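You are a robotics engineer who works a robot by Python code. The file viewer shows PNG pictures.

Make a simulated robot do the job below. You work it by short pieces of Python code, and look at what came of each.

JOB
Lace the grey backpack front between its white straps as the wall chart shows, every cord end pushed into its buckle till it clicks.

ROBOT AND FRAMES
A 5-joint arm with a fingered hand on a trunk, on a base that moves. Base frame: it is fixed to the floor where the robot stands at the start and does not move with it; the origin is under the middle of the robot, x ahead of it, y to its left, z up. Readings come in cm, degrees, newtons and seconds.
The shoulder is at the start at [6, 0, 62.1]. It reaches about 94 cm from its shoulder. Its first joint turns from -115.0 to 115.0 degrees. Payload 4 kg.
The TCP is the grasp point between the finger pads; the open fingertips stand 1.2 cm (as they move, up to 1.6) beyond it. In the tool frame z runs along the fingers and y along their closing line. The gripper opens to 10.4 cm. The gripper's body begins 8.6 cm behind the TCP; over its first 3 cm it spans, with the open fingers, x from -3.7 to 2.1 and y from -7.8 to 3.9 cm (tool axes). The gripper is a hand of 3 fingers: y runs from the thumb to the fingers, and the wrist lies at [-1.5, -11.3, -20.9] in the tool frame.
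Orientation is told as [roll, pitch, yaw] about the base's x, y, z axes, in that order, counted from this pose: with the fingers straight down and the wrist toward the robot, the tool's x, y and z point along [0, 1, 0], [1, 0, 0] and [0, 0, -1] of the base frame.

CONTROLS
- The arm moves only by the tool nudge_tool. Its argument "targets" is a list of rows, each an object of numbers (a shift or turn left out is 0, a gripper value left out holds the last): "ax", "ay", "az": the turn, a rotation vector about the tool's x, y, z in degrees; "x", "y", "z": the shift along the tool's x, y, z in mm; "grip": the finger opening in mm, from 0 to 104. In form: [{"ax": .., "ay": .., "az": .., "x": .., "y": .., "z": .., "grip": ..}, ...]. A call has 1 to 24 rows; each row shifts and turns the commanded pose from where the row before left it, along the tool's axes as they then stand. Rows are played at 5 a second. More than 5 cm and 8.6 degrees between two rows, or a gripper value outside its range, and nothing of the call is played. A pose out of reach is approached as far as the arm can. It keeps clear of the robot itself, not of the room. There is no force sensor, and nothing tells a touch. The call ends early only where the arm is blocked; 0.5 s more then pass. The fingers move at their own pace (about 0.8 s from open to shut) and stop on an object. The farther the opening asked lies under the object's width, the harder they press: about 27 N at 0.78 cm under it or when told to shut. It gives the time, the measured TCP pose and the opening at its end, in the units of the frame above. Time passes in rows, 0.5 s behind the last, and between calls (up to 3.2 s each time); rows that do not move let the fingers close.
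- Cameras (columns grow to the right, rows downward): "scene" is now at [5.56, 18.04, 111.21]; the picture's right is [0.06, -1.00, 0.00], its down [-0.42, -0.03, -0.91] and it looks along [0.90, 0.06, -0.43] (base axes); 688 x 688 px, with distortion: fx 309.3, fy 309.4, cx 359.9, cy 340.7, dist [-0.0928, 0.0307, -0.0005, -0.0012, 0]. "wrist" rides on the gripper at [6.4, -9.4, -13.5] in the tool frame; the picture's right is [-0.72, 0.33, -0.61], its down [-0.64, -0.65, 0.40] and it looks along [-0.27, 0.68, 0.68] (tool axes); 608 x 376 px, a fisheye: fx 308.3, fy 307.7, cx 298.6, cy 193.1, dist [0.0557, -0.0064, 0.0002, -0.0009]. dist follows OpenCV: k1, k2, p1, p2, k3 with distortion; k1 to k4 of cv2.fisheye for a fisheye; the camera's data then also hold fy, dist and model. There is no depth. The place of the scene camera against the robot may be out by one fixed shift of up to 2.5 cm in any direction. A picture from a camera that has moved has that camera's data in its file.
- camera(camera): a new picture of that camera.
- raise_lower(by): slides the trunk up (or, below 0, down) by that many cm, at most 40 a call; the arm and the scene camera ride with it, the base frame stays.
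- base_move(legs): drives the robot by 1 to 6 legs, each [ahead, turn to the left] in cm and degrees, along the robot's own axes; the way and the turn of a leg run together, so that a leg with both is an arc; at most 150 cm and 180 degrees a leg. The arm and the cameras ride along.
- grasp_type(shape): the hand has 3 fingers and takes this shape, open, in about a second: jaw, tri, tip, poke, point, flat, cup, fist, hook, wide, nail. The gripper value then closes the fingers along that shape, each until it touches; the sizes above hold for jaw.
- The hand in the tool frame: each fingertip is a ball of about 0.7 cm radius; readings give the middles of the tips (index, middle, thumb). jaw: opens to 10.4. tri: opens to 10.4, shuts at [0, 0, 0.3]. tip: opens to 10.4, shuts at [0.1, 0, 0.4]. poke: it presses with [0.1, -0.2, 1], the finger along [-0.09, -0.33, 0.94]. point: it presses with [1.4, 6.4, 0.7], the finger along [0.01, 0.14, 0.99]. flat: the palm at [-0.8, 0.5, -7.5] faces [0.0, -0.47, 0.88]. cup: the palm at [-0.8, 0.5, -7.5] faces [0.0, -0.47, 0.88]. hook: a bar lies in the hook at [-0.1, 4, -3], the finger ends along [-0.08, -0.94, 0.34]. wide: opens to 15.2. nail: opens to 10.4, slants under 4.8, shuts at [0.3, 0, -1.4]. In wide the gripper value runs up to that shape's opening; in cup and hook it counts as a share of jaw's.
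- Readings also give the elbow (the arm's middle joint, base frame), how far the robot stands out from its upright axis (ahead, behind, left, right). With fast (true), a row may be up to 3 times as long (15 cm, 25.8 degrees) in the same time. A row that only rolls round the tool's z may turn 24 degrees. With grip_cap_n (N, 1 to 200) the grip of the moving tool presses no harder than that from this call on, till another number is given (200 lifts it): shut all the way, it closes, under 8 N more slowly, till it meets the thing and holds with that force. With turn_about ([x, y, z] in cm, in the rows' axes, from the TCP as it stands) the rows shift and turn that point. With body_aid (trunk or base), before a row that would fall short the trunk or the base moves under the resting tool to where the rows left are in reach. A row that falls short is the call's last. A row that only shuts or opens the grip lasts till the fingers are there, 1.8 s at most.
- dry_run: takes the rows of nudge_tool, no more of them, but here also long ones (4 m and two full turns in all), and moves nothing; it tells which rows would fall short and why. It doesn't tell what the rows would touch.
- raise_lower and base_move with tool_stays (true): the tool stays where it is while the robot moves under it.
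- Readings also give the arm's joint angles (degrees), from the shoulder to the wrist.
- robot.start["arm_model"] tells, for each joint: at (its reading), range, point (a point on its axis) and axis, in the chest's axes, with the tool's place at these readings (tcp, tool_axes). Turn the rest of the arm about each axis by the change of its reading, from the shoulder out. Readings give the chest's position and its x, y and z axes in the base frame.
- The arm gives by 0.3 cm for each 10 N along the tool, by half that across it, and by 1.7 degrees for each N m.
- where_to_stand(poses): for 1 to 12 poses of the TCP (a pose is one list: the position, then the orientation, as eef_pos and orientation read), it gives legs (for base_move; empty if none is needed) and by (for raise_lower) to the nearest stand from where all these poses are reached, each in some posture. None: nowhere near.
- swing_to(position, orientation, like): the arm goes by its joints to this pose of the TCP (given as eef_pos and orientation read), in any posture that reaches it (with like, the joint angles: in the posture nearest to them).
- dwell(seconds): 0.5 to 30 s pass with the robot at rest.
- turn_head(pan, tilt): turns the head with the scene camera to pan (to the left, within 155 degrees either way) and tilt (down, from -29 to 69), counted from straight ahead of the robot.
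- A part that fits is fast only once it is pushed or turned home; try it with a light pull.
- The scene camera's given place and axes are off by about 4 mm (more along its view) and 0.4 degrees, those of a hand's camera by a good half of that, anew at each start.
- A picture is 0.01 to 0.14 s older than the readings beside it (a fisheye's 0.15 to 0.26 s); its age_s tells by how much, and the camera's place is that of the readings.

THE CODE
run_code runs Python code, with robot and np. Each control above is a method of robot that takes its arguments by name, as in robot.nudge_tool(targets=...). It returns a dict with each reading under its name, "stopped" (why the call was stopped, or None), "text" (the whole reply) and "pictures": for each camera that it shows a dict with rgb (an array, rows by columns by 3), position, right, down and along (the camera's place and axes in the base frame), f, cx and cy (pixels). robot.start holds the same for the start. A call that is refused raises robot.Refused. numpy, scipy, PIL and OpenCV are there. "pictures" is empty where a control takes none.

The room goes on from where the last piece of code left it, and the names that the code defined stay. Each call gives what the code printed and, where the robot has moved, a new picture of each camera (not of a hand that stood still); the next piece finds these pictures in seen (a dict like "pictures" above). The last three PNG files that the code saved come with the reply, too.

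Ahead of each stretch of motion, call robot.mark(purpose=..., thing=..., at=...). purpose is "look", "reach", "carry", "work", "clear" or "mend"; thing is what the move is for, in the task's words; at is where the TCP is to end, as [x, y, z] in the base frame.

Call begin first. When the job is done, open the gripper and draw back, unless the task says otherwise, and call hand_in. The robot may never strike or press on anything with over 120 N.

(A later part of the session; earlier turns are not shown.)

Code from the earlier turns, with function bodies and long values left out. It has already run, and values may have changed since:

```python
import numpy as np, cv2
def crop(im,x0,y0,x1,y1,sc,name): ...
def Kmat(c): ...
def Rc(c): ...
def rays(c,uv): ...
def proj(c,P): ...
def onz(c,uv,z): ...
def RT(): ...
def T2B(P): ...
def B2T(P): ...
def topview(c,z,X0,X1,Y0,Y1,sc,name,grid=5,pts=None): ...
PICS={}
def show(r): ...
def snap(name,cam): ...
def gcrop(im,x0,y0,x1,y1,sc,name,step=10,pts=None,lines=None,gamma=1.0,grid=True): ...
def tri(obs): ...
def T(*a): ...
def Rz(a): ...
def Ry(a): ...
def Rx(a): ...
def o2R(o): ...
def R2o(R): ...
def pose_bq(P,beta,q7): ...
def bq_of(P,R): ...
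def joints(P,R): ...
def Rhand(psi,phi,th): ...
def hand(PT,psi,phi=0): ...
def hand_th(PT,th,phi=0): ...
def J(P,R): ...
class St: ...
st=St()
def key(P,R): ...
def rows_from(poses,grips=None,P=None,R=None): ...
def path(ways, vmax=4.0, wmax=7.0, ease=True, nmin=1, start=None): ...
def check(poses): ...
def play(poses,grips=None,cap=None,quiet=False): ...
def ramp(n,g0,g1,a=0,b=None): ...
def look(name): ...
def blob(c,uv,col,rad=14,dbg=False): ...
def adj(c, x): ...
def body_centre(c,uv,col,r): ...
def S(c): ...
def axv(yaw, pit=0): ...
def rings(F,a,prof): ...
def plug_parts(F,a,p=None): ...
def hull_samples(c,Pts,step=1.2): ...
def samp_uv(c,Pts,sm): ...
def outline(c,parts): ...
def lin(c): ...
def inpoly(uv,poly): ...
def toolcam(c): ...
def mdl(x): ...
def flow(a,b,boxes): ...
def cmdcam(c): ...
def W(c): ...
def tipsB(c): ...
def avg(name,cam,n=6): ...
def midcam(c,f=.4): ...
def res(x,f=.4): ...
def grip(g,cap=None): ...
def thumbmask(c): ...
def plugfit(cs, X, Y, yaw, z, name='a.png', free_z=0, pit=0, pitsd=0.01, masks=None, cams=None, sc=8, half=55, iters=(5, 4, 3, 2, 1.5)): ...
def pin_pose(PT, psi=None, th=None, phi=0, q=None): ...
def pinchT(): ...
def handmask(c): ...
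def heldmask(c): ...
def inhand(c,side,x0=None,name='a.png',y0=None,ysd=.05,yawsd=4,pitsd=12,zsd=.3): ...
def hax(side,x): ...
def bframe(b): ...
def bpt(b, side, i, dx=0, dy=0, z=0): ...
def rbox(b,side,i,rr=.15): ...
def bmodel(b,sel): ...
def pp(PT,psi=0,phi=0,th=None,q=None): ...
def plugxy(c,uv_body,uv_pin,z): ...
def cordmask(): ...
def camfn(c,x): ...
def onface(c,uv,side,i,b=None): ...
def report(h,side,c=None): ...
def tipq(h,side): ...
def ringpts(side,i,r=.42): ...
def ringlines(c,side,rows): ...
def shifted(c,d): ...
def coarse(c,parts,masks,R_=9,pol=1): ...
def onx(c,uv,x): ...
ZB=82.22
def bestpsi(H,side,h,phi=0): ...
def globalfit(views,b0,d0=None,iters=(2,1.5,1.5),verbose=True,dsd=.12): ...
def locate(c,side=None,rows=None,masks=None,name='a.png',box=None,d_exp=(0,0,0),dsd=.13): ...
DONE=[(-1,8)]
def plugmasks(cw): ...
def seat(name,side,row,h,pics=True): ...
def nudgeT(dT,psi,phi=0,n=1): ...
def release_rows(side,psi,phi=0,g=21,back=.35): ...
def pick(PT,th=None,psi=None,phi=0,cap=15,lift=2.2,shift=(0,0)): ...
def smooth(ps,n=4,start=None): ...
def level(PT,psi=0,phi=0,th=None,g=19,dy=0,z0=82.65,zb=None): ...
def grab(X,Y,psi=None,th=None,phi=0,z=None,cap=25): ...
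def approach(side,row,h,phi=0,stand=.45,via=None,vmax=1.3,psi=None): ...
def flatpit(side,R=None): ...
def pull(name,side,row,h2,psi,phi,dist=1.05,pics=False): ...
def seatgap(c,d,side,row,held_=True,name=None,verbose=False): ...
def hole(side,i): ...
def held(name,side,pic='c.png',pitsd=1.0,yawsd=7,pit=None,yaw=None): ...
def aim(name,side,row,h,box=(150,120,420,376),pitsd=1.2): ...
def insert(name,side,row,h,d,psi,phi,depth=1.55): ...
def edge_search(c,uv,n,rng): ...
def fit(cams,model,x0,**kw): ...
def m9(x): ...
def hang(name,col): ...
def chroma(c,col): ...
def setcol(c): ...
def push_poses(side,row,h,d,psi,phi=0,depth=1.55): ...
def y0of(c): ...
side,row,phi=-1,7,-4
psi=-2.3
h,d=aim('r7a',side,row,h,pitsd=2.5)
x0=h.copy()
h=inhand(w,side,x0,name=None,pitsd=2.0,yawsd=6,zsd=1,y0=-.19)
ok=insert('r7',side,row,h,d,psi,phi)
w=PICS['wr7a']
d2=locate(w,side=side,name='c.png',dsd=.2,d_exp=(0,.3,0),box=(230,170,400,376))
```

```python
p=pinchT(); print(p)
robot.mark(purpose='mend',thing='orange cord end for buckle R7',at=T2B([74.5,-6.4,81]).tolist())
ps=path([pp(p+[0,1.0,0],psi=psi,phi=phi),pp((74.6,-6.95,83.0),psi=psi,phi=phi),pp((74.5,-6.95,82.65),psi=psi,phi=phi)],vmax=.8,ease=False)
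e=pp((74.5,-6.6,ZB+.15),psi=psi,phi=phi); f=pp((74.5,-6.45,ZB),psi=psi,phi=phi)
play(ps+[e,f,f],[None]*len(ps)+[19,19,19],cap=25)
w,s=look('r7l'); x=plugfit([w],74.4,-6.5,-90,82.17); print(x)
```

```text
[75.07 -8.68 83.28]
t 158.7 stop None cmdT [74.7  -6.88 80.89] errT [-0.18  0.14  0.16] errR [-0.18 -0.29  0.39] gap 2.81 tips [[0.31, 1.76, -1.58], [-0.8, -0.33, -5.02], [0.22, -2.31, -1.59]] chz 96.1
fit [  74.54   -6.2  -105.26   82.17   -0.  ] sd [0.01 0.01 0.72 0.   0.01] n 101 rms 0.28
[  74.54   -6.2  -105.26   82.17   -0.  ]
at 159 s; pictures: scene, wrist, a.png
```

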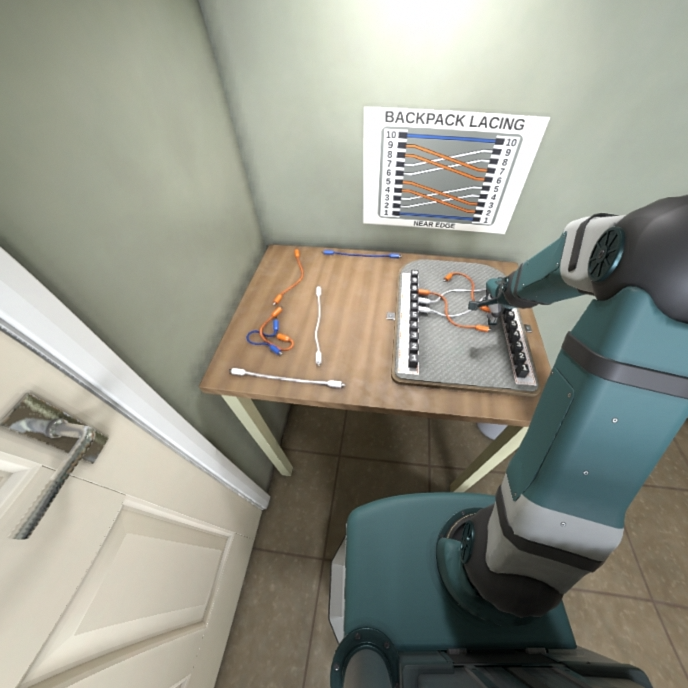

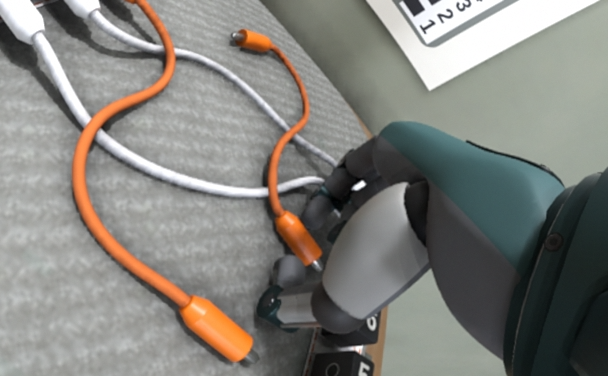

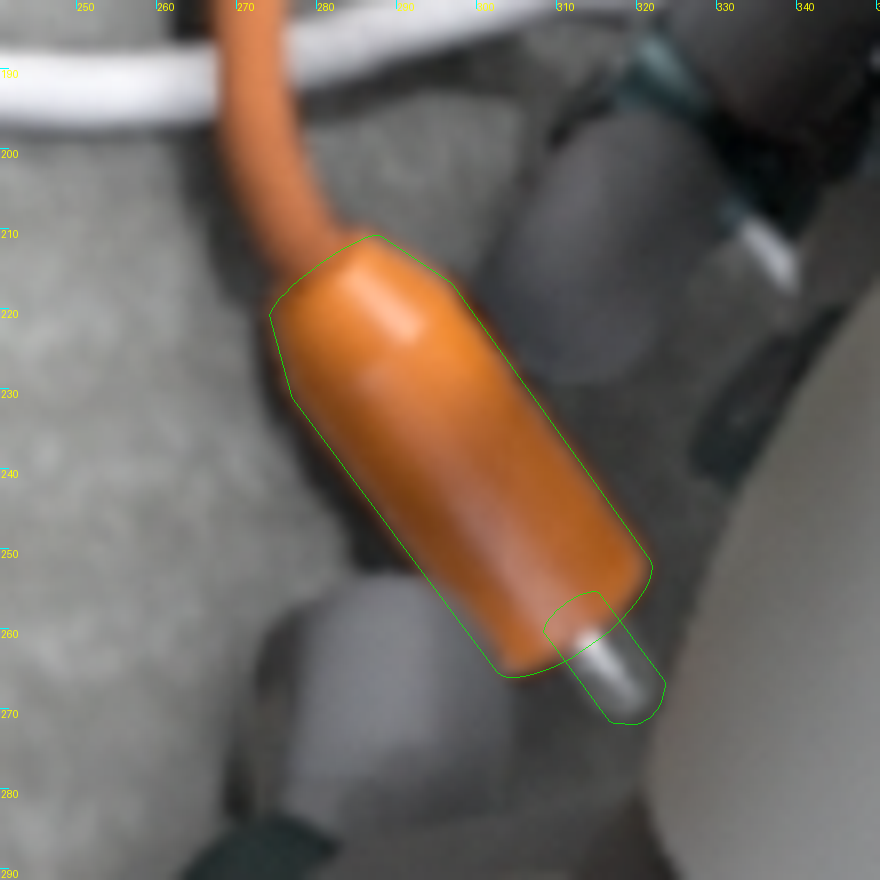

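```python
robot.mark(purpose='mend',thing='orange cord end for buckle R7',at=T2B([74.5,-5.9,81]).tolist())
grab(74.5,-5.85,psi=psi,phi=phi)
h=held('r7h',side); print(h, st.pit)
```

```text
t 159.9 stop None cmdT [74.7  -6.27 80.86] errT [ 0.05 -0.11  0.17] errR [ 0.04 -0.1  -0.2 ] gap 1.18 tips [[0.35, 0.94, -1.27], [-0.93, -0.48, -4.7], [0.23, -1.79, -1.53]] chz 96.06
fit [  0.12  -0.12  -1.21 -10.38   6.3 ] sd [0.03 0.04 0.05 1.08 0.94] n 94 rms 0.31
centre [74.5  -6.01 82.03] yaw -102.6 pitch -0.9 tip [73.98 -8.35 82.  ]
[  0.12  -0.12  -1.21 -10.38   6.3 ] 6.2457003823226565
at 160 s; pictures: scene, wrist, c.png
```

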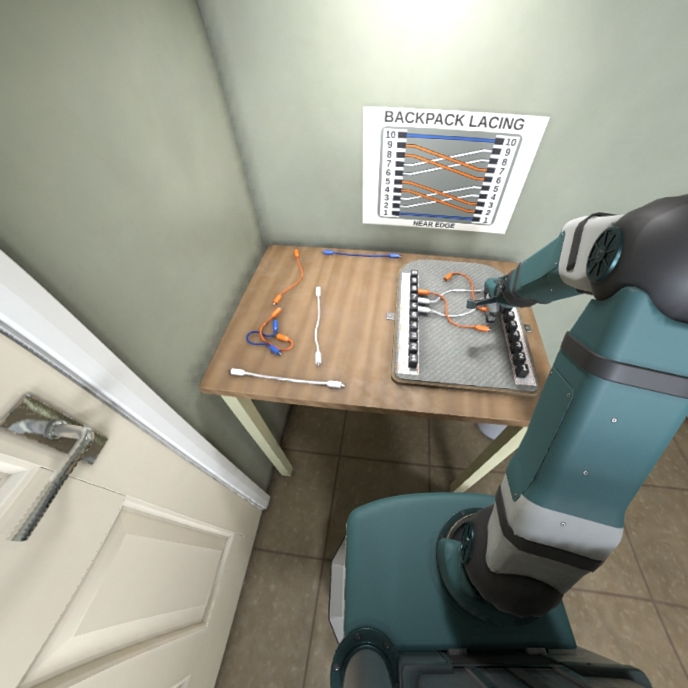

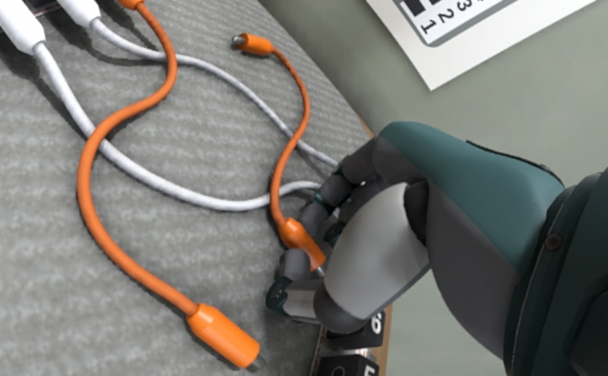

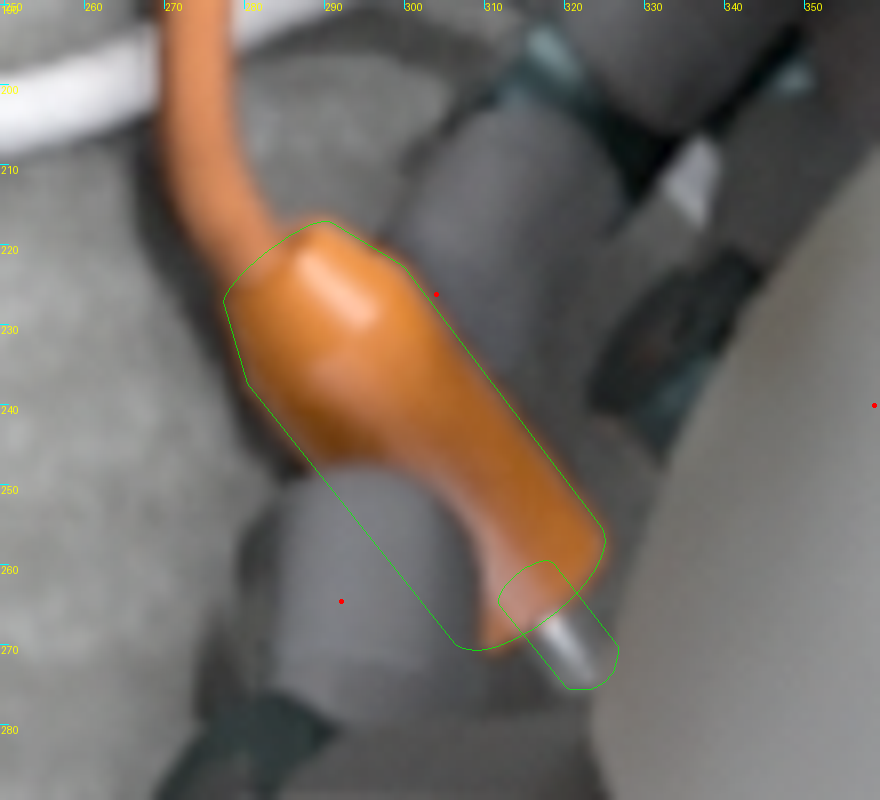

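```python
r=robot.dwell(seconds=0.5); st.last=r; print(r['finger_gap'],r['fingertips'],B2T(np.array(r['eef_pos'])-st.P))
h=held('r7h',side); print(h, st.pit)
```

```text
0.63 [[0.33, 0.79, -1.44], [-0.84, -0.38, -5.19], [0.24, -1.35, -1.54]] [-0.03 -0.05  0.22]
fit [ 0.15 -0.12 -1.26 -3.35  6.08] sd [0.03 0.04 0.05 0.99 0.9 ] n 90 rms 0.26
centre [74.5  -5.98 82.09] yaw -95.6 pitch -0.1 tip [74.27 -8.37 82.08]
[ 0.15 -0.12 -1.26 -3.35  6.08] 6.2457003823226565
at 160 s; pictures: scene, wrist, c.png
```

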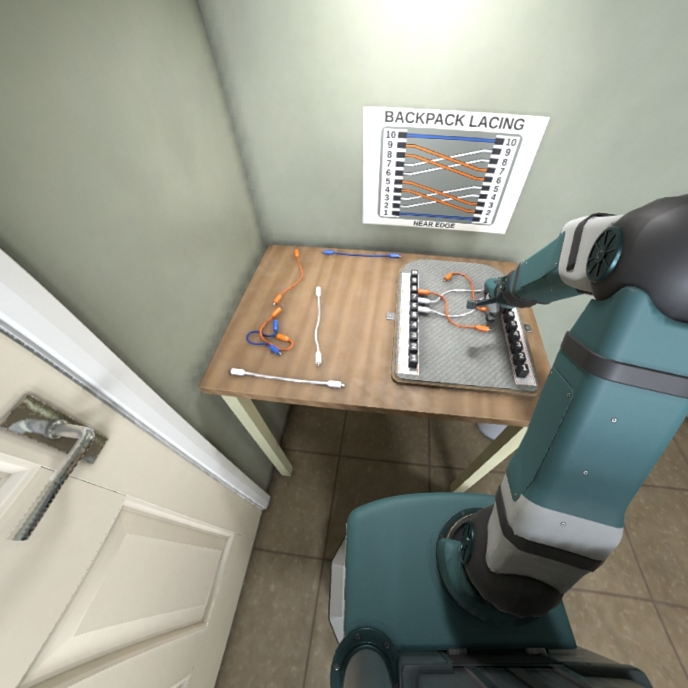

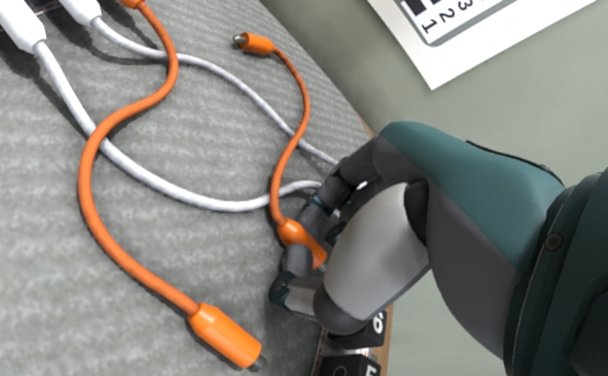

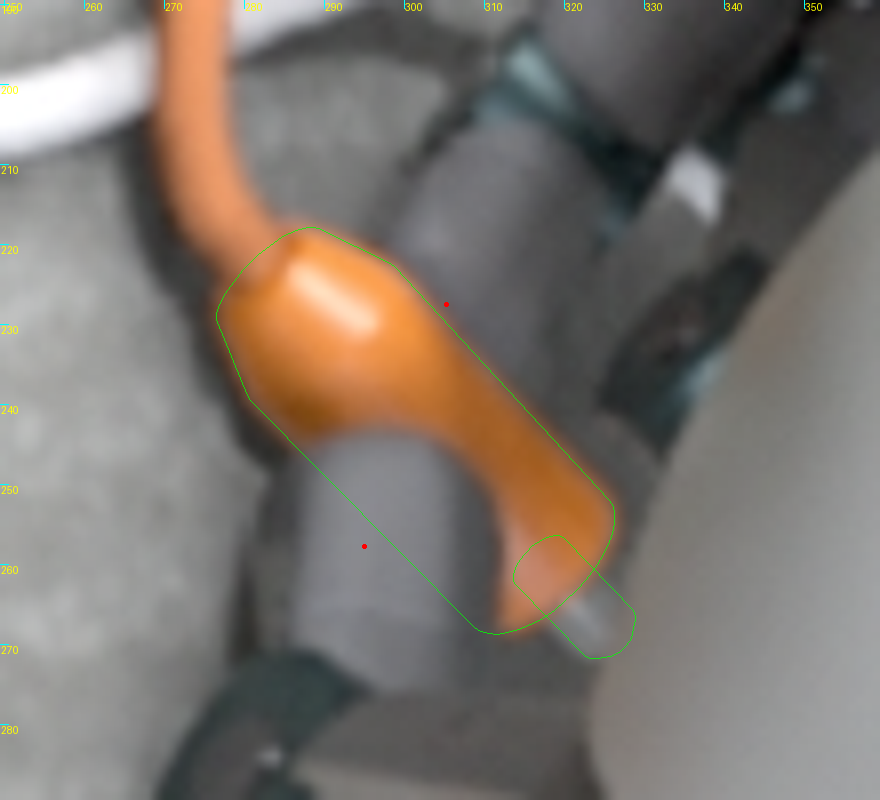

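```python
robot.mark(purpose='mend',thing='orange cord end for buckle R7',at=T2B(hole(side,row)+[0,2.6,-1.3]).tolist())
hh=h.copy(); hh[3]=-1
psi=approach(side,row,hh,phi,stand=.5,via=[hole(side,row)+[-.25,1.6,-.1]])
h,d=aim('r7b',side,row,h); print(h)
w=PICS['wr7b']; h2=inhand(w,side,h,name=None,pitsd=10,yawsd=10,zsd=1,y0=-.1,ysd=.3)
```

```text
psi -0.8 misalign 3.3
t 161.5 stop None cmdT [75.27 -7.4  81.86] errT [-0.07  0.09  0.03] errR [ 0.14 -0.   -0.11] gap 0.33 tips [[0.47, 0.78, -1.28], [-0.89, -0.31, -5.91], [0.16, -1.28, -1.46]] chz 96.07
fit [ 0.13 -0.12 -1.19  1.16  4.86] sd [0.03 0.04 0.05 1.02 1.01] n 89 rms 0.27
offset [ 0.01  0.15 -0.05] sd [0.03 0.07 0.06] n 132 rms 0.22
tip-hole [0.1  0.62 0.04] yaw err 0.1 pitch 3.5
[ 0.13 -0.12 -1.19  1.16  4.86]
fit [ 0.17 -0.19 -1.28  1.93  5.8 ] sd [0.07 0.12 0.14 2.2  2.74] n 89 rms 0.25
at 161 s; pictures: scene, wrist, b.png, a.png
```

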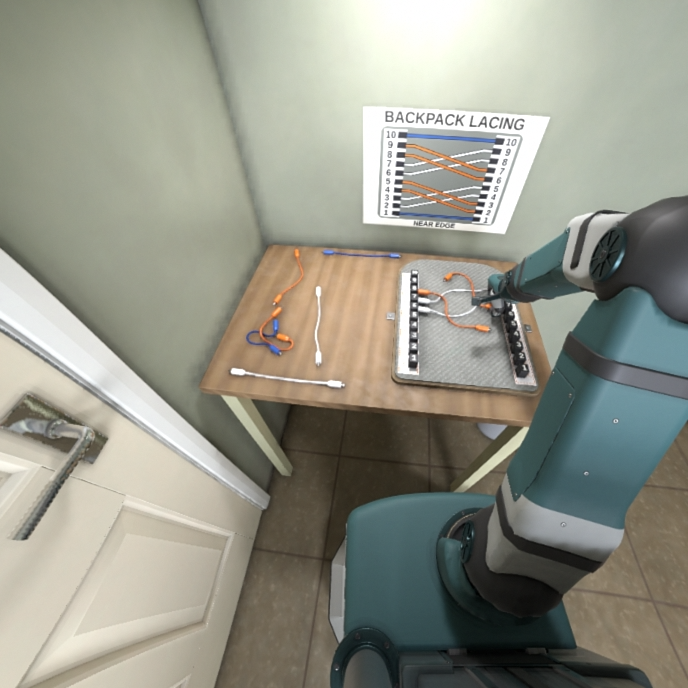

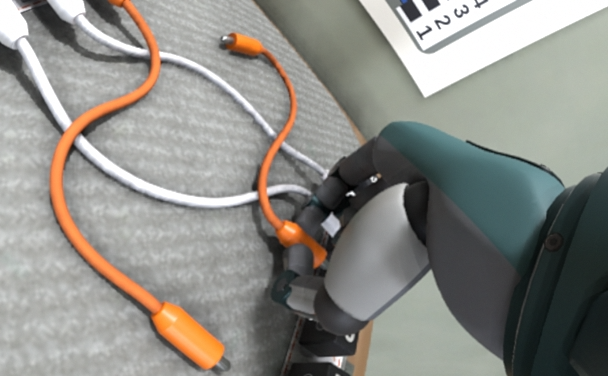

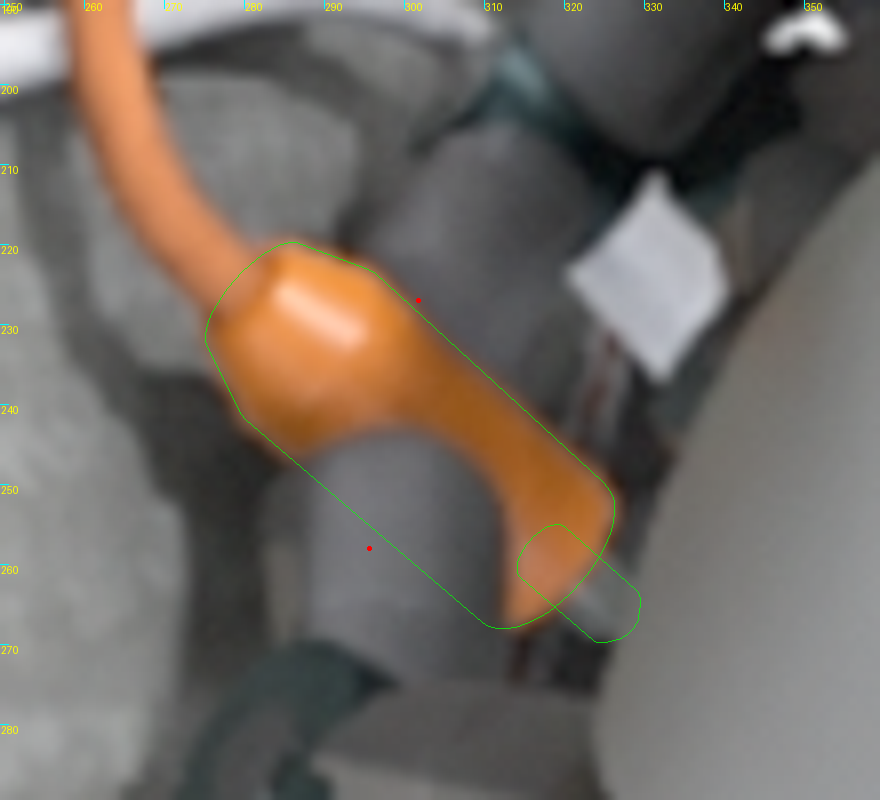

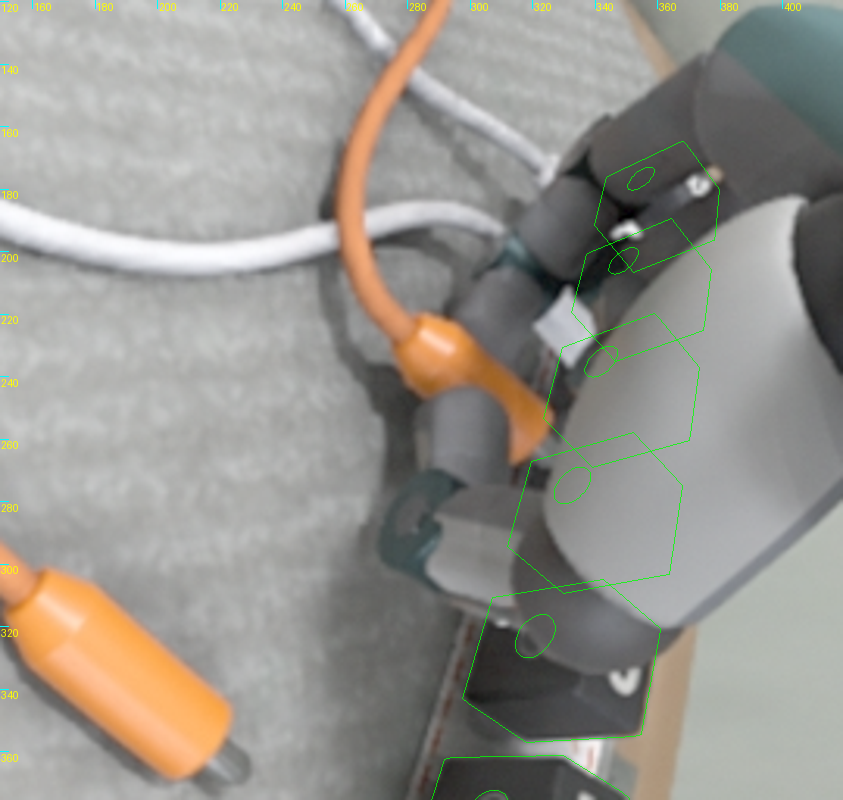

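```python
h=(h+h2)/2
robot.mark(purpose='work',thing='orange cord end into buckle R7',at=T2B(hole(side,row)+[0,1.5,-1.3]).tolist())
ok=insert('r7i',side,row,h,d,psi,phi); print(ok)
```

```text
t 163.2 stop None cmdT [75.21 -9.49 81.87] errT [-0.02  0.63  0.2 ] errR [-0.3  -0.4   0.46] gap 0.32 tips [[0.48, 0.72, -1.27], [-0.89, -0.31, -5.91], [0.19, -1.23, -1.6]] chz 96.07
offset [-0.06  0.48  0.02] sd [0.04 0.07 0.07] n 134 rms 0.22
pushed: gap [-0.1  -0.09 -0.05]
t 164.4 stop None cmdT [75.21 -8.42 81.86] errT [-0.04  0.02  0.25] errR [ 0.05 -0.5  -0.01] gap 0.4 tips [[0.3, 0.78, -1.15], [-0.92, -0.25, -5.84], [0.06, -1.39, -1.41]] chz 95.99
offset [-0.06 -0.18  0.01] sd [0.04 0.08 0.08] n 134 rms 0.16
pulled: gap [ 0.07 -0.12 -0.08] hand held back by 0.18
True
at 164 s; pictures: scene, wrist, a.png, b.png
```

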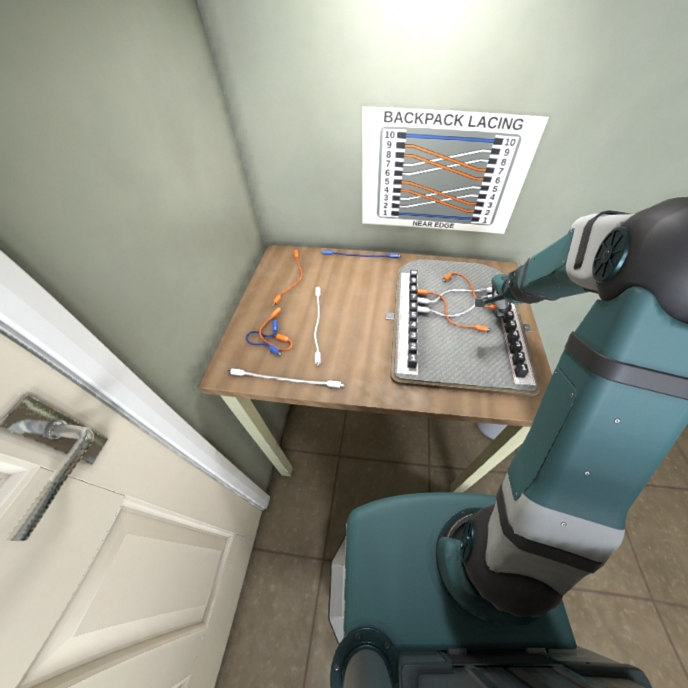

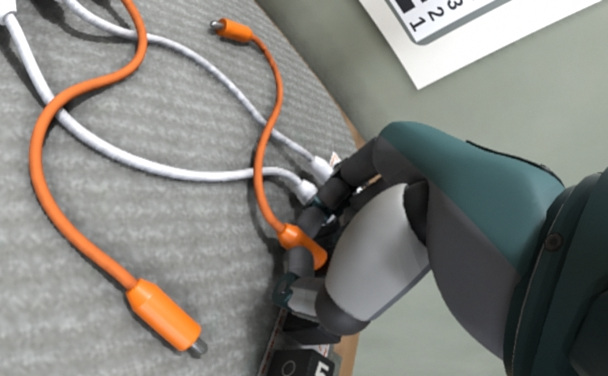

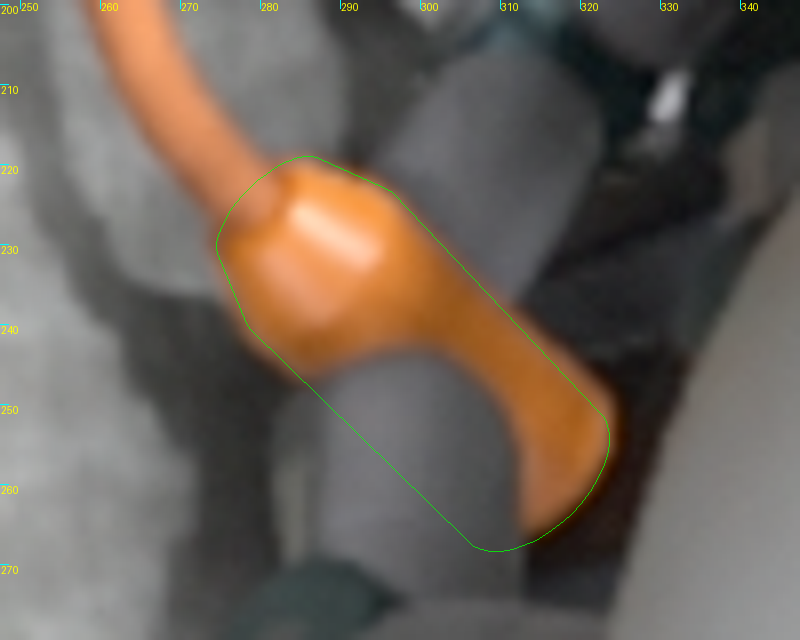

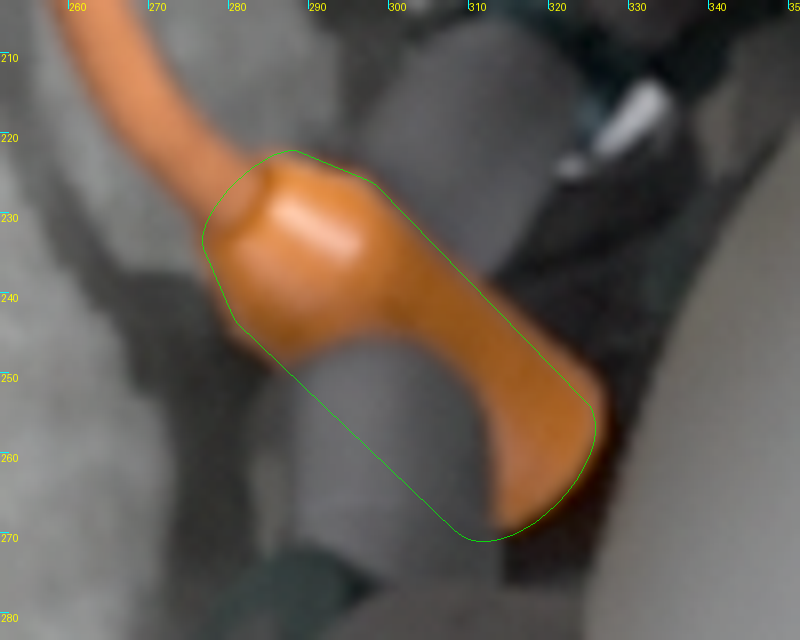

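```python
DONE.append((-1,7))
w=PICS['wr7b']; x=plugfit([w],67.5,-4.2,-90,82.17,half=60); print(x)
w2=PICS['wr7l']; x2=plugfit([w2],67.5,-4.2,-90,82.17,name=None); print(x2)
hn=np.array([.1,-.12,-1.25,3,6.])
for ph in (-4,):
    for pit in (5,7,9):
        hn[4]=pit; ps_,e=bestpsi(hole(-1,6),-1,hn,ph); print(pit,ps_,e, pin_pose(hole(-1,6),psi=ps_,phi=ph,q=tipq(hn,-1))[2])
for p_ in (-4,-2,0,2,4): print(p_,pin_pose((x[0],x[1],ZB),psi=p_,phi=-4)[2])
```

```text
fit [ 67.56  -3.95 -83.14  82.17  -0.  ] sd [0.01 0.01 0.57 0.   0.01] n 163 rms 0.32
[ 67.56  -3.95 -83.14  82.17  -0.  ]
fit [ 67.88  -4.14 -97.21  82.17  -0.  ] sd [0.01 0.03 0.42 0.   0.01] n 163 rms 0.26
[ 67.88  -4.14 -97.21  82.17  -0.  ]
5 -4.117313480289296 2.2078329215171415 -6.512472203403167
7 -3.180930618423779 0.5940780397165766 -7.253960945977917
9 -2.1958069026602285 1.0139974606193607 -8.03993475906451
-4 -4.3033233195747425
-2 -5.849000840860892
0 -7.408112350307218
2 -8.985139299462595
4 -10.58478268256285
at 164 s; pictures: a.png
```

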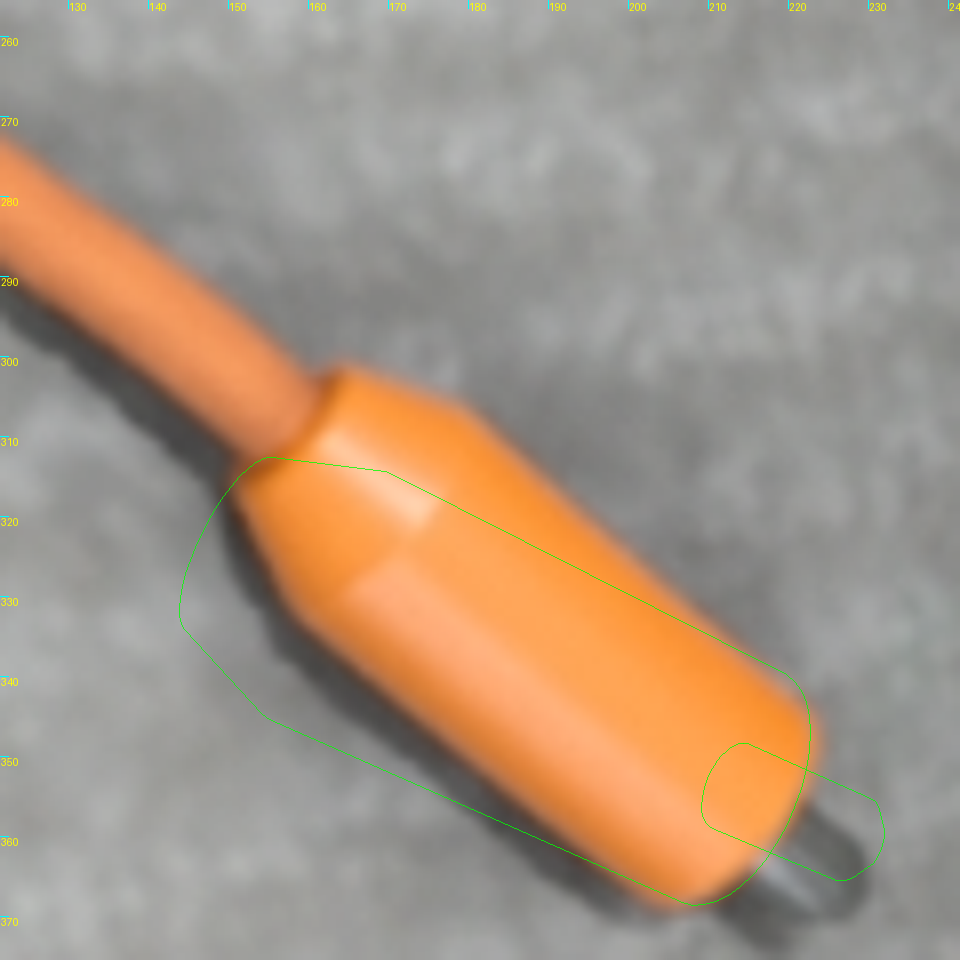

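```python
x=plugfit([w],67.88,-4.14,-97,82.17,half=60,name=None); print(x)
assert abs(x[0]-67.85)<.25 and abs(x[2]+97)<5
X,Y=x[0],x[1]+.2
robot.mark(purpose='clear',thing='orange cord end in buckle R7',at=T2B([74.9,-7.8,84.5]).tolist())
ps,gs,p0=release_rows(side,psi,phi,g=19)
up=path([pp(p0+[-.3,.5,2.0],psi=psi,phi=phi)],start=ps[-1],vmax=1.2,ease=False)
play(ps+up,gs+[None]*len(up),cap=25)
robot.mark(purpose='reach',thing='orange cord, end for buckle R6',at=T2B([X,Y,ZB-1.4]).tolist())
psi=-2
ps=path([pp((70.5,-5.5,85.8),psi=psi,phi=phi),pp((X,Y,84.2),psi=psi,phi=phi),pp((X,Y,ZB+.02),psi=psi,phi=phi)],vmax=1.8)
play(ps+[ps[-1],ps[-1]],[22]+[None]*(len(ps)-1)+[0,0],cap=25)
side,row=-1,6
h=held('r6h',side); print(h,st.pit)
```

```text
fit [ 67.82  -3.98 -97.12  82.17  -0.  ] sd [0.   0.01 0.26 0.   0.01] n 163 rms 0.25
[ 67.82  -3.98 -97.12  82.17  -0.  ]
t 165.9 stop None cmdT [74.91 -8.27 83.86] errT [-0.07 -0.09  0.21] errR [-0.12 -0.2   0.08] gap 2.22 tips [[0.44, 1.83, -1.39], [-0.85, -0.38, -4.78], [0.27, -1.84, -1.51]] chz 96.07
t 168.8 stop None cmdT [68.02 -4.19 80.9 ] errT [0.08 0.02 0.15] errR [-0.05 -0.1  -0.1 ] gap 0.82 tips [[0.36, 0.92, -1.46], [-0.82, -0.41, -5.01], [0.23, -1.29, -1.7]] chz 96.07
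fit [ 0.32 -0.07 -1.41 -1.45  6.11] sd [0.03 0.04 0.05 1.   0.91] n 91 rms 0.26
centre [67.87 -3.72 82.27] yaw -93.4 pitch -0.6 tip [67.73 -6.12 82.24]
[ 0.32 -0.07 -1.41 -1.45  6.11] 5.656505130749372
at 169 s; pictures: scene, wrist, c.png
```

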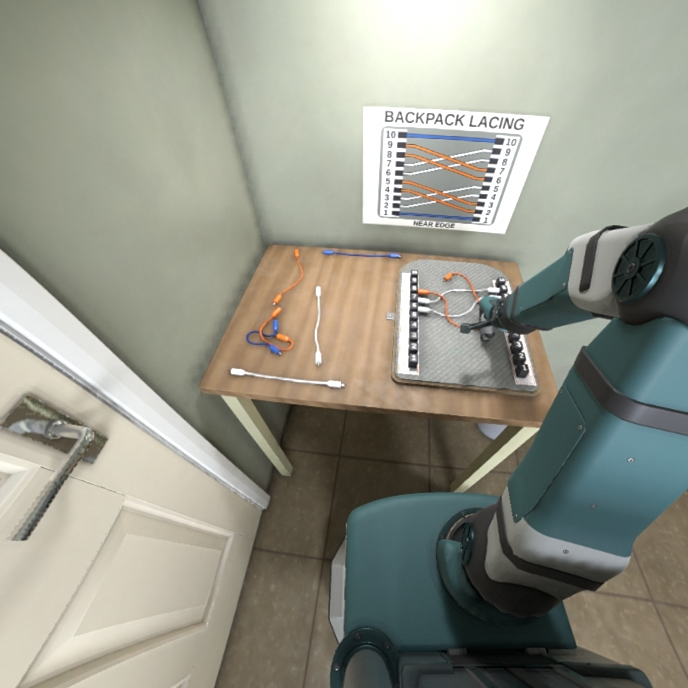

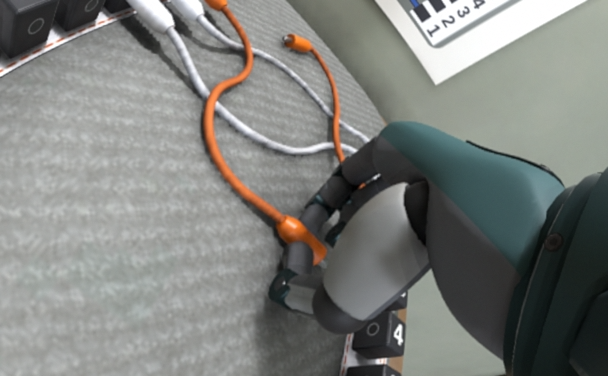

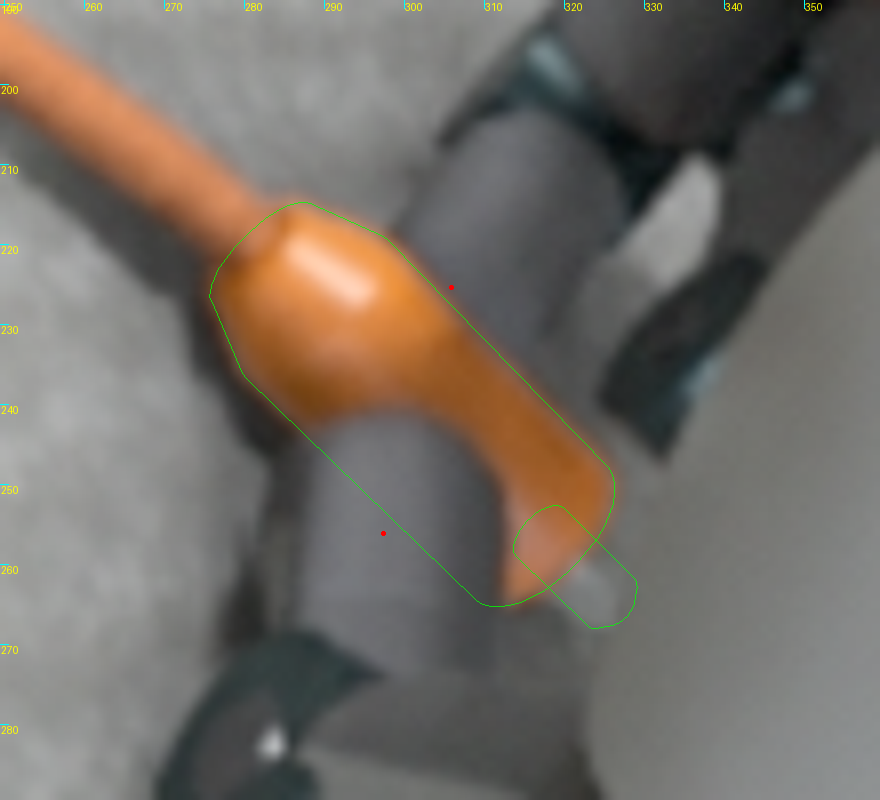

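```python
def aim2(name,side,row,h,box=(150,120,420,376)):
    h,d=aim(name,side,row,h,box=box); w=PICS['w'+name]
    h2=inhand(w,side,h,name=None,pitsd=10,yawsd=10,zsd=1,y0=-.1,ysd=.3)
    print('free-fit tip minus fit tip',B2T(st.R@(tipq(h2,side)-tipq(h,side))))
    return h,d,h2
robot.mark(purpose='carry',thing='orange cord, end for buckle R6',at=T2B(hole(side,row)+[0,2.6,-1.3]).tolist())
hh=h.copy(); hh[3]=2; hh[4]=5.5; H=hole(side,row)
psi=approach(side,row,hh,phi,stand=.5,via=[H+[-3.0,3.5,.1],H+[-.5,1.9,.25]],vmax=1.5)
h,d,h2=aim2('r6b',side,row,h)
```

```text
psi -3.3 misalign 2.6
t 170.5 stop None cmdT [71.98 -7.58 81.74] errT [0.07 0.07 0.2 ] errR [ 0.   -0.2   0.14] gap 0.58 tips [[0.5, 0.81, -1.36], [-0.69, -0.25, -5.72], [0.12, -1.14, -1.63]] chz 95.98
fit [ 0.3  -0.09 -1.31  6.36  4.9 ] sd [0.03 0.04 0.05 1.02 1.03] n 88 rms 0.31
offset [-0.04  0.02 -0.01] sd [0.03 0.07 0.06] n 133 rms 0.23
tip-hole [0.13 0.5  0.02] yaw err 2.9 pitch 2.4
fit [ 0.34 -0.14 -1.37  8.37  7.27] sd [0.07 0.12 0.15 1.82 2.36] n 87 rms 0.27
free-fit tip minus fit tip [ 0.04  0.05 -0.04]
at 171 s; pictures: scene, wrist, b.png, a.png
```

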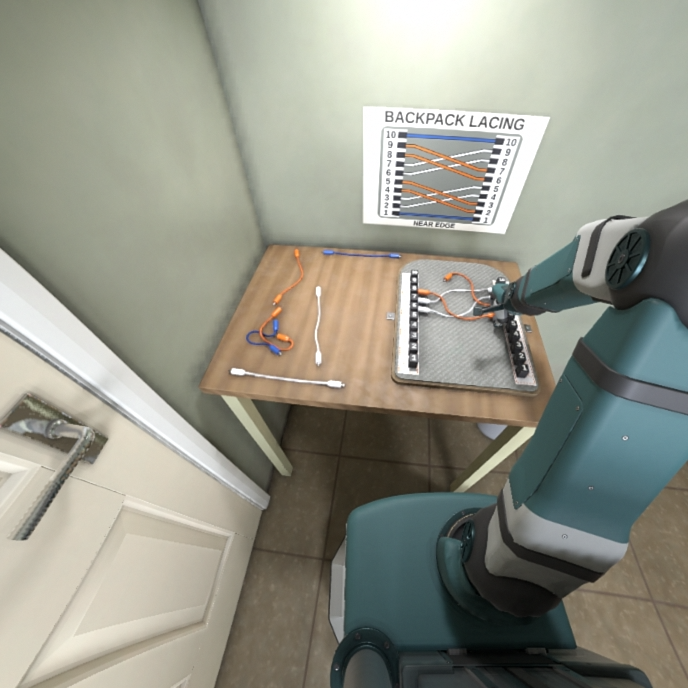

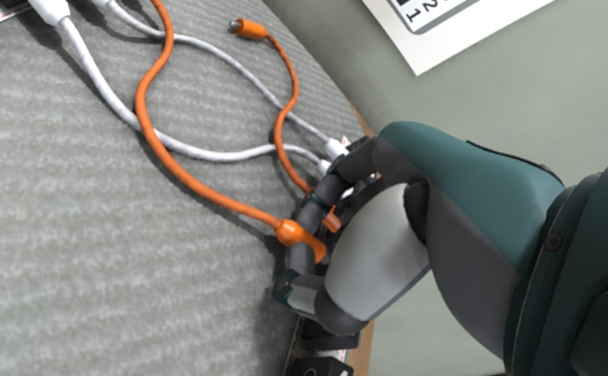

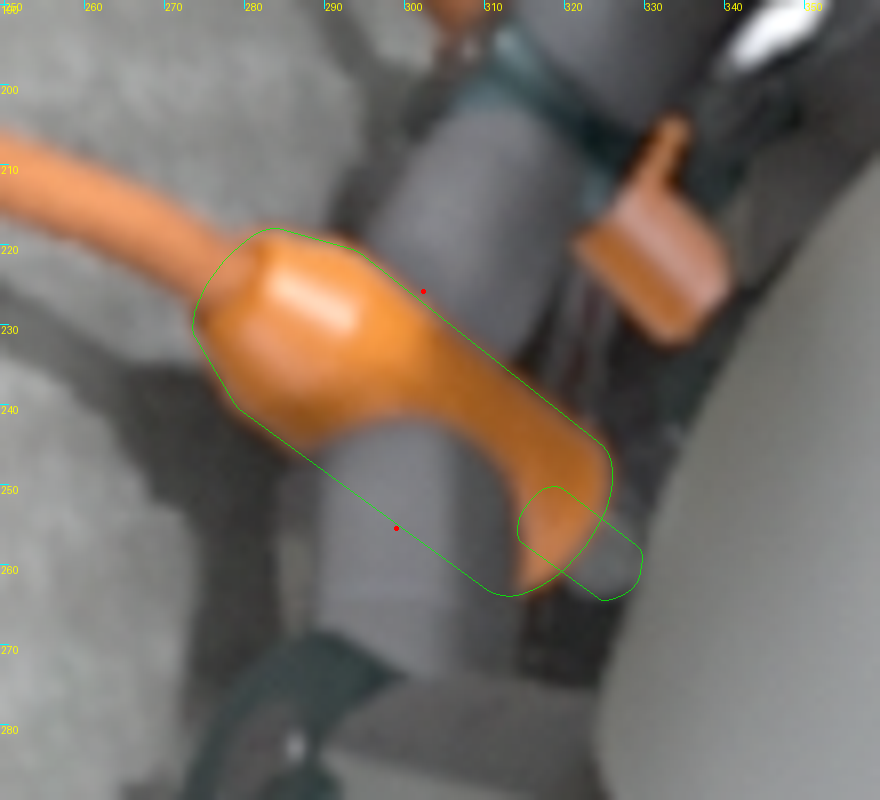

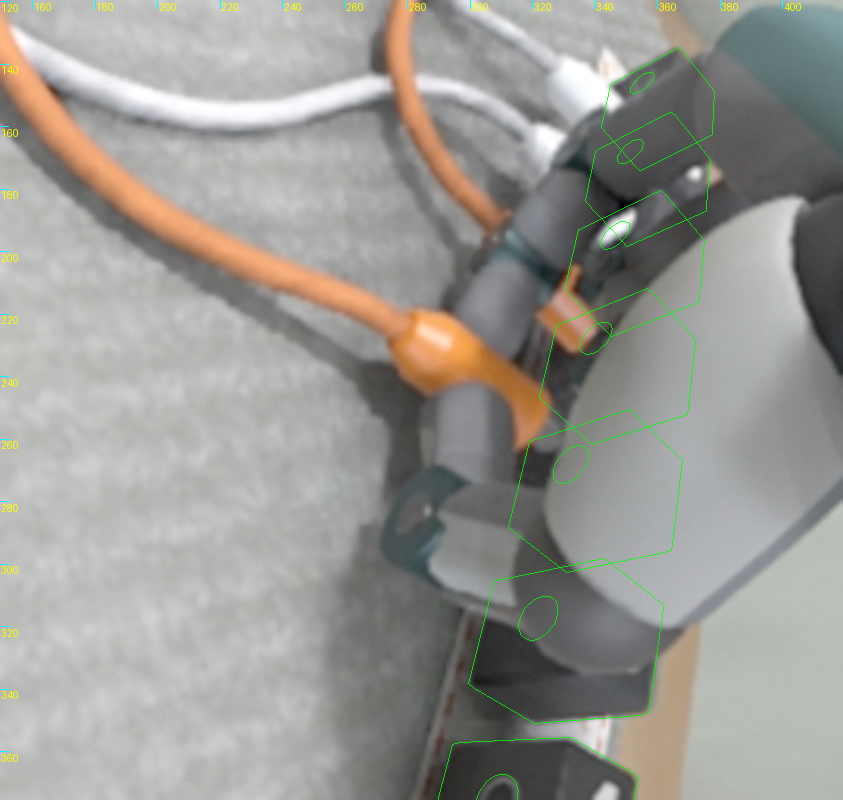

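```python
h=(h+h2)/2; psi=-5
robot.mark(purpose='work',thing='orange cord end into buckle R6',at=T2B(hole(side,row)+[0,1.5,-1.3]).tolist())
ok=insert('r6i',side,row,h,d,psi,phi,depth=1.5); print(ok)
```

```text
t 172.3 stop None cmdT [71.97 -9.59 81.74] errT [-0.11  0.62  0.25] errR [-0.39 -0.57  0.57] gap 0.49 tips [[0.5, 0.8, -1.37], [-0.69, -0.25, -5.72], [0.13, -1.21, -1.6]] chz 96.04
offset [-0.21  0.55  0.11] sd [0.02 0.04 0.04] n 163 rms 0.31
pushed: gap [-0.03 -0.12 -0.06]
t 173.3 stop None cmdT [71.97 -8.57 81.74] errT [-0.1  -0.19  0.35] errR [-0.1  -0.39 -0.  ] gap 0.46 tips [[0.34, 0.84, -1.25], [-0.82, -0.22, -5.88], [0.0, -1.26, -1.55]] chz 96.08
offset [-0.15 -0.18  0.18] sd [0.02 0.03 0.03] n 156 rms 0.25
pulled: gap [-0.05 -0.1  -0.05] hand held back by 0.18
True
at 173 s; pictures: scene, wrist, a.png, b.png
```

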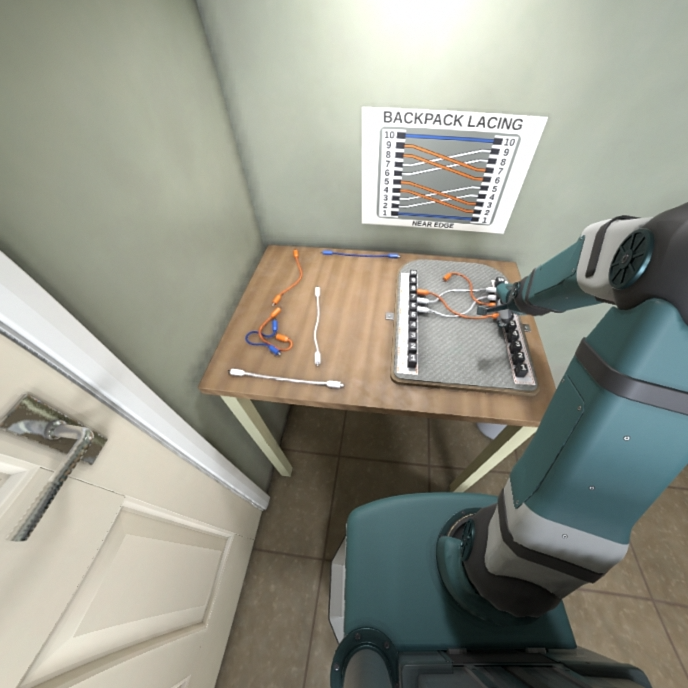

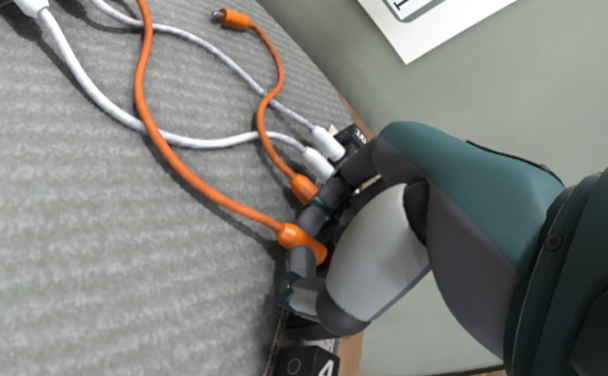

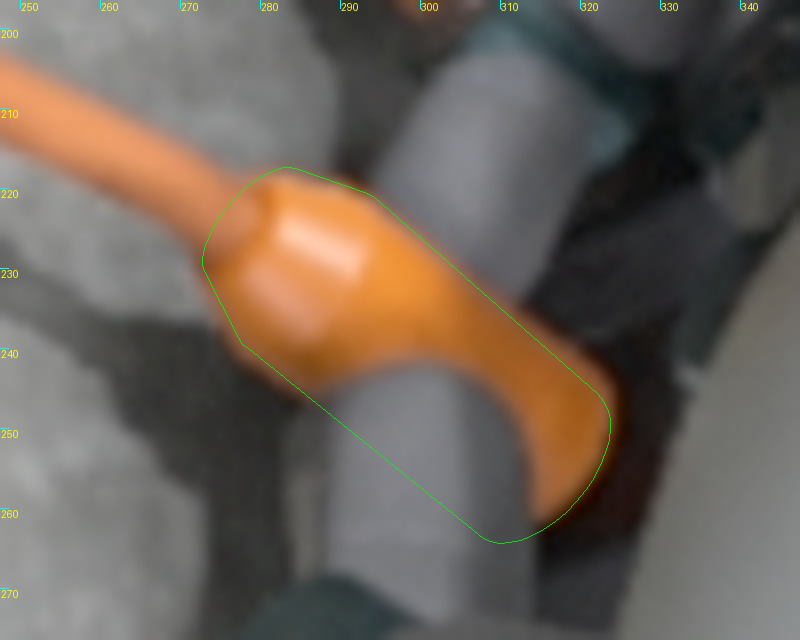

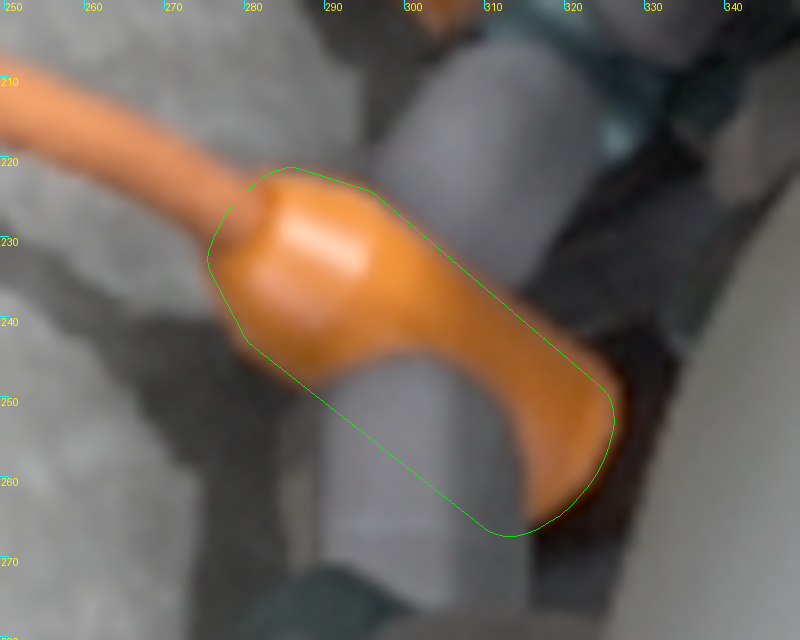

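```python
DONE.append((-1,6))
w,s=PICS['wr6ib'],PICS['sr6ib']
x=plugfit([PICS['wr6b'],PICS['sr6b']],86.3,3.0,155,82.17,half=30); print(x)
for p_ in (10,20,30,40,50,60): print(p_,[round(pin_pose((x[0],x[1],ZB),psi=p_,phi=ph)[2],1) for ph in (0,13)])
hn=np.array([.27,-.1,-1.35,-4,0.])
for pit in (-8,-4,0,4,8):
    hn[4]=pit; ps_,e=bestpsi(hole(1,9),1,hn,13); print(pit,ps_,e, pin_pose(hole(1,9),psi=ps_,phi=13,q=tipq(hn,1))[2])
topview(S(s),81.5,60,102,-20,30,16,'t.png')
```

```text
fit [ 86.33   3.4  149.18  82.17   0.  ] sd [0.04 0.02 1.07 0.   0.01] n 88 rms 0.38
[ 86.33   3.4  149.18  82.17   0.  ]
10 [-7.7, -5.2]
20 [-15.4, -10.5]
30 [-24.5, -16.6]
40 [-36.3, -24.7]
50 [-55.2, -37.4]
Traceback (most recent call last):
  File "code109", line 4, in <module>
    for p_ in (10,20,30,40,50,60): print(p_,[round(pin_pose((x[0],x[1],ZB),psi=p_,phi=ph)[2],1) for ph in (0,13)])
                                                   ~~~~~~~~^^^^^^^^^^^^^^^^^^^^^^^^^^^^^^
  File "code28", line 7, in pin_pose
    P,R,o=hand(t,psi,phi) if th is None else hand_th(t,th,phi)
          ~~~~^^^^^^^^^^^
  File "code7", line 40, in hand
    P=T2B(PT); th=brentq(lambda t:bq_of(P,Rhand(psi,phi,t))[2],-75,75)
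                  ~~~~~~^^^^^^^^^^^^^^^^^^^^^^^^^^^^^^^^^^^^^^^^^^^^^^
ValueError: f(a) and f(b) must have different signs
at 173 s; pictures: a.png
```

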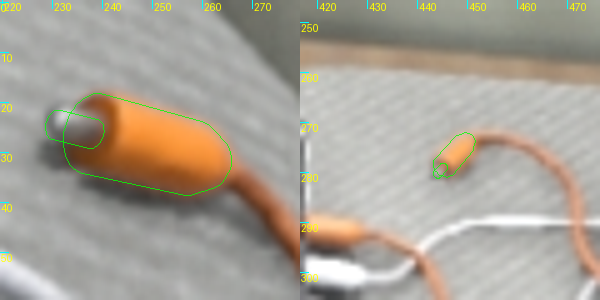

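```python
robot.mark(purpose='clear',thing='orange cord end in buckle R6',at=T2B([71.7,-7.8,84.5]).tolist())
ps,gs,p0=release_rows(side,psi,phi,g=19)
up=path([pp(p0+[0,.5,2.0],psi=psi,phi=phi)],start=ps[-1],vmax=1.2,ease=False)
play(ps+up,gs+[None]*len(up),cap=25)
X,Y=x[:2]; psi,phi=36,8
robot.mark(purpose='reach',thing='orange cord, end for buckle L9',at=T2B([X,Y,ZB-1.4]).tolist())
ps=path([pp((75,-5,87.3),psi=3,phi=-1),pp((83,1.5,87.3),psi=28,phi=6),pp((X,Y,85.3),psi=psi,phi=phi)],vmax=3.2)
play(ps,ramp(len(ps),19,26))
side,row=1,9
w,s=look('l9v'); x=plugfit([w],X,Y,149,82.17); print(x, pin_pose((X,Y,ZB),psi=psi,phi=phi)[2])
```

```text
t 174.8 stop None cmdT [71.97 -8.42 83.74] errT [-0.06  0.02  0.11] errR [-0.1  -0.09  0.09] gap 2.31 tips [[0.27, 1.79, -1.43], [-0.87, -0.43, -4.76], [0.22, -1.76, -1.57]] chz 96.05
t 177.1 stop None cmdT [86.79  2.71 84.16] errT [ 0.   -0.34  0.06] errR [-0.16 -0.11 -0.07] gap 2.64 tips [[0.22, 1.94, -1.45], [-0.98, -0.36, -4.67], [0.23, -2.06, -1.56]] chz 96.06
fit [ 86.29   3.67 146.56  82.17   0.  ] sd [0.02 0.01 0.51 0.   0.01] n 97 rms 0.31
[ 86.29   3.67 146.56  82.17   0.  ] -25.203185011475256
at 177 s; pictures: scene, wrist, a.png
```

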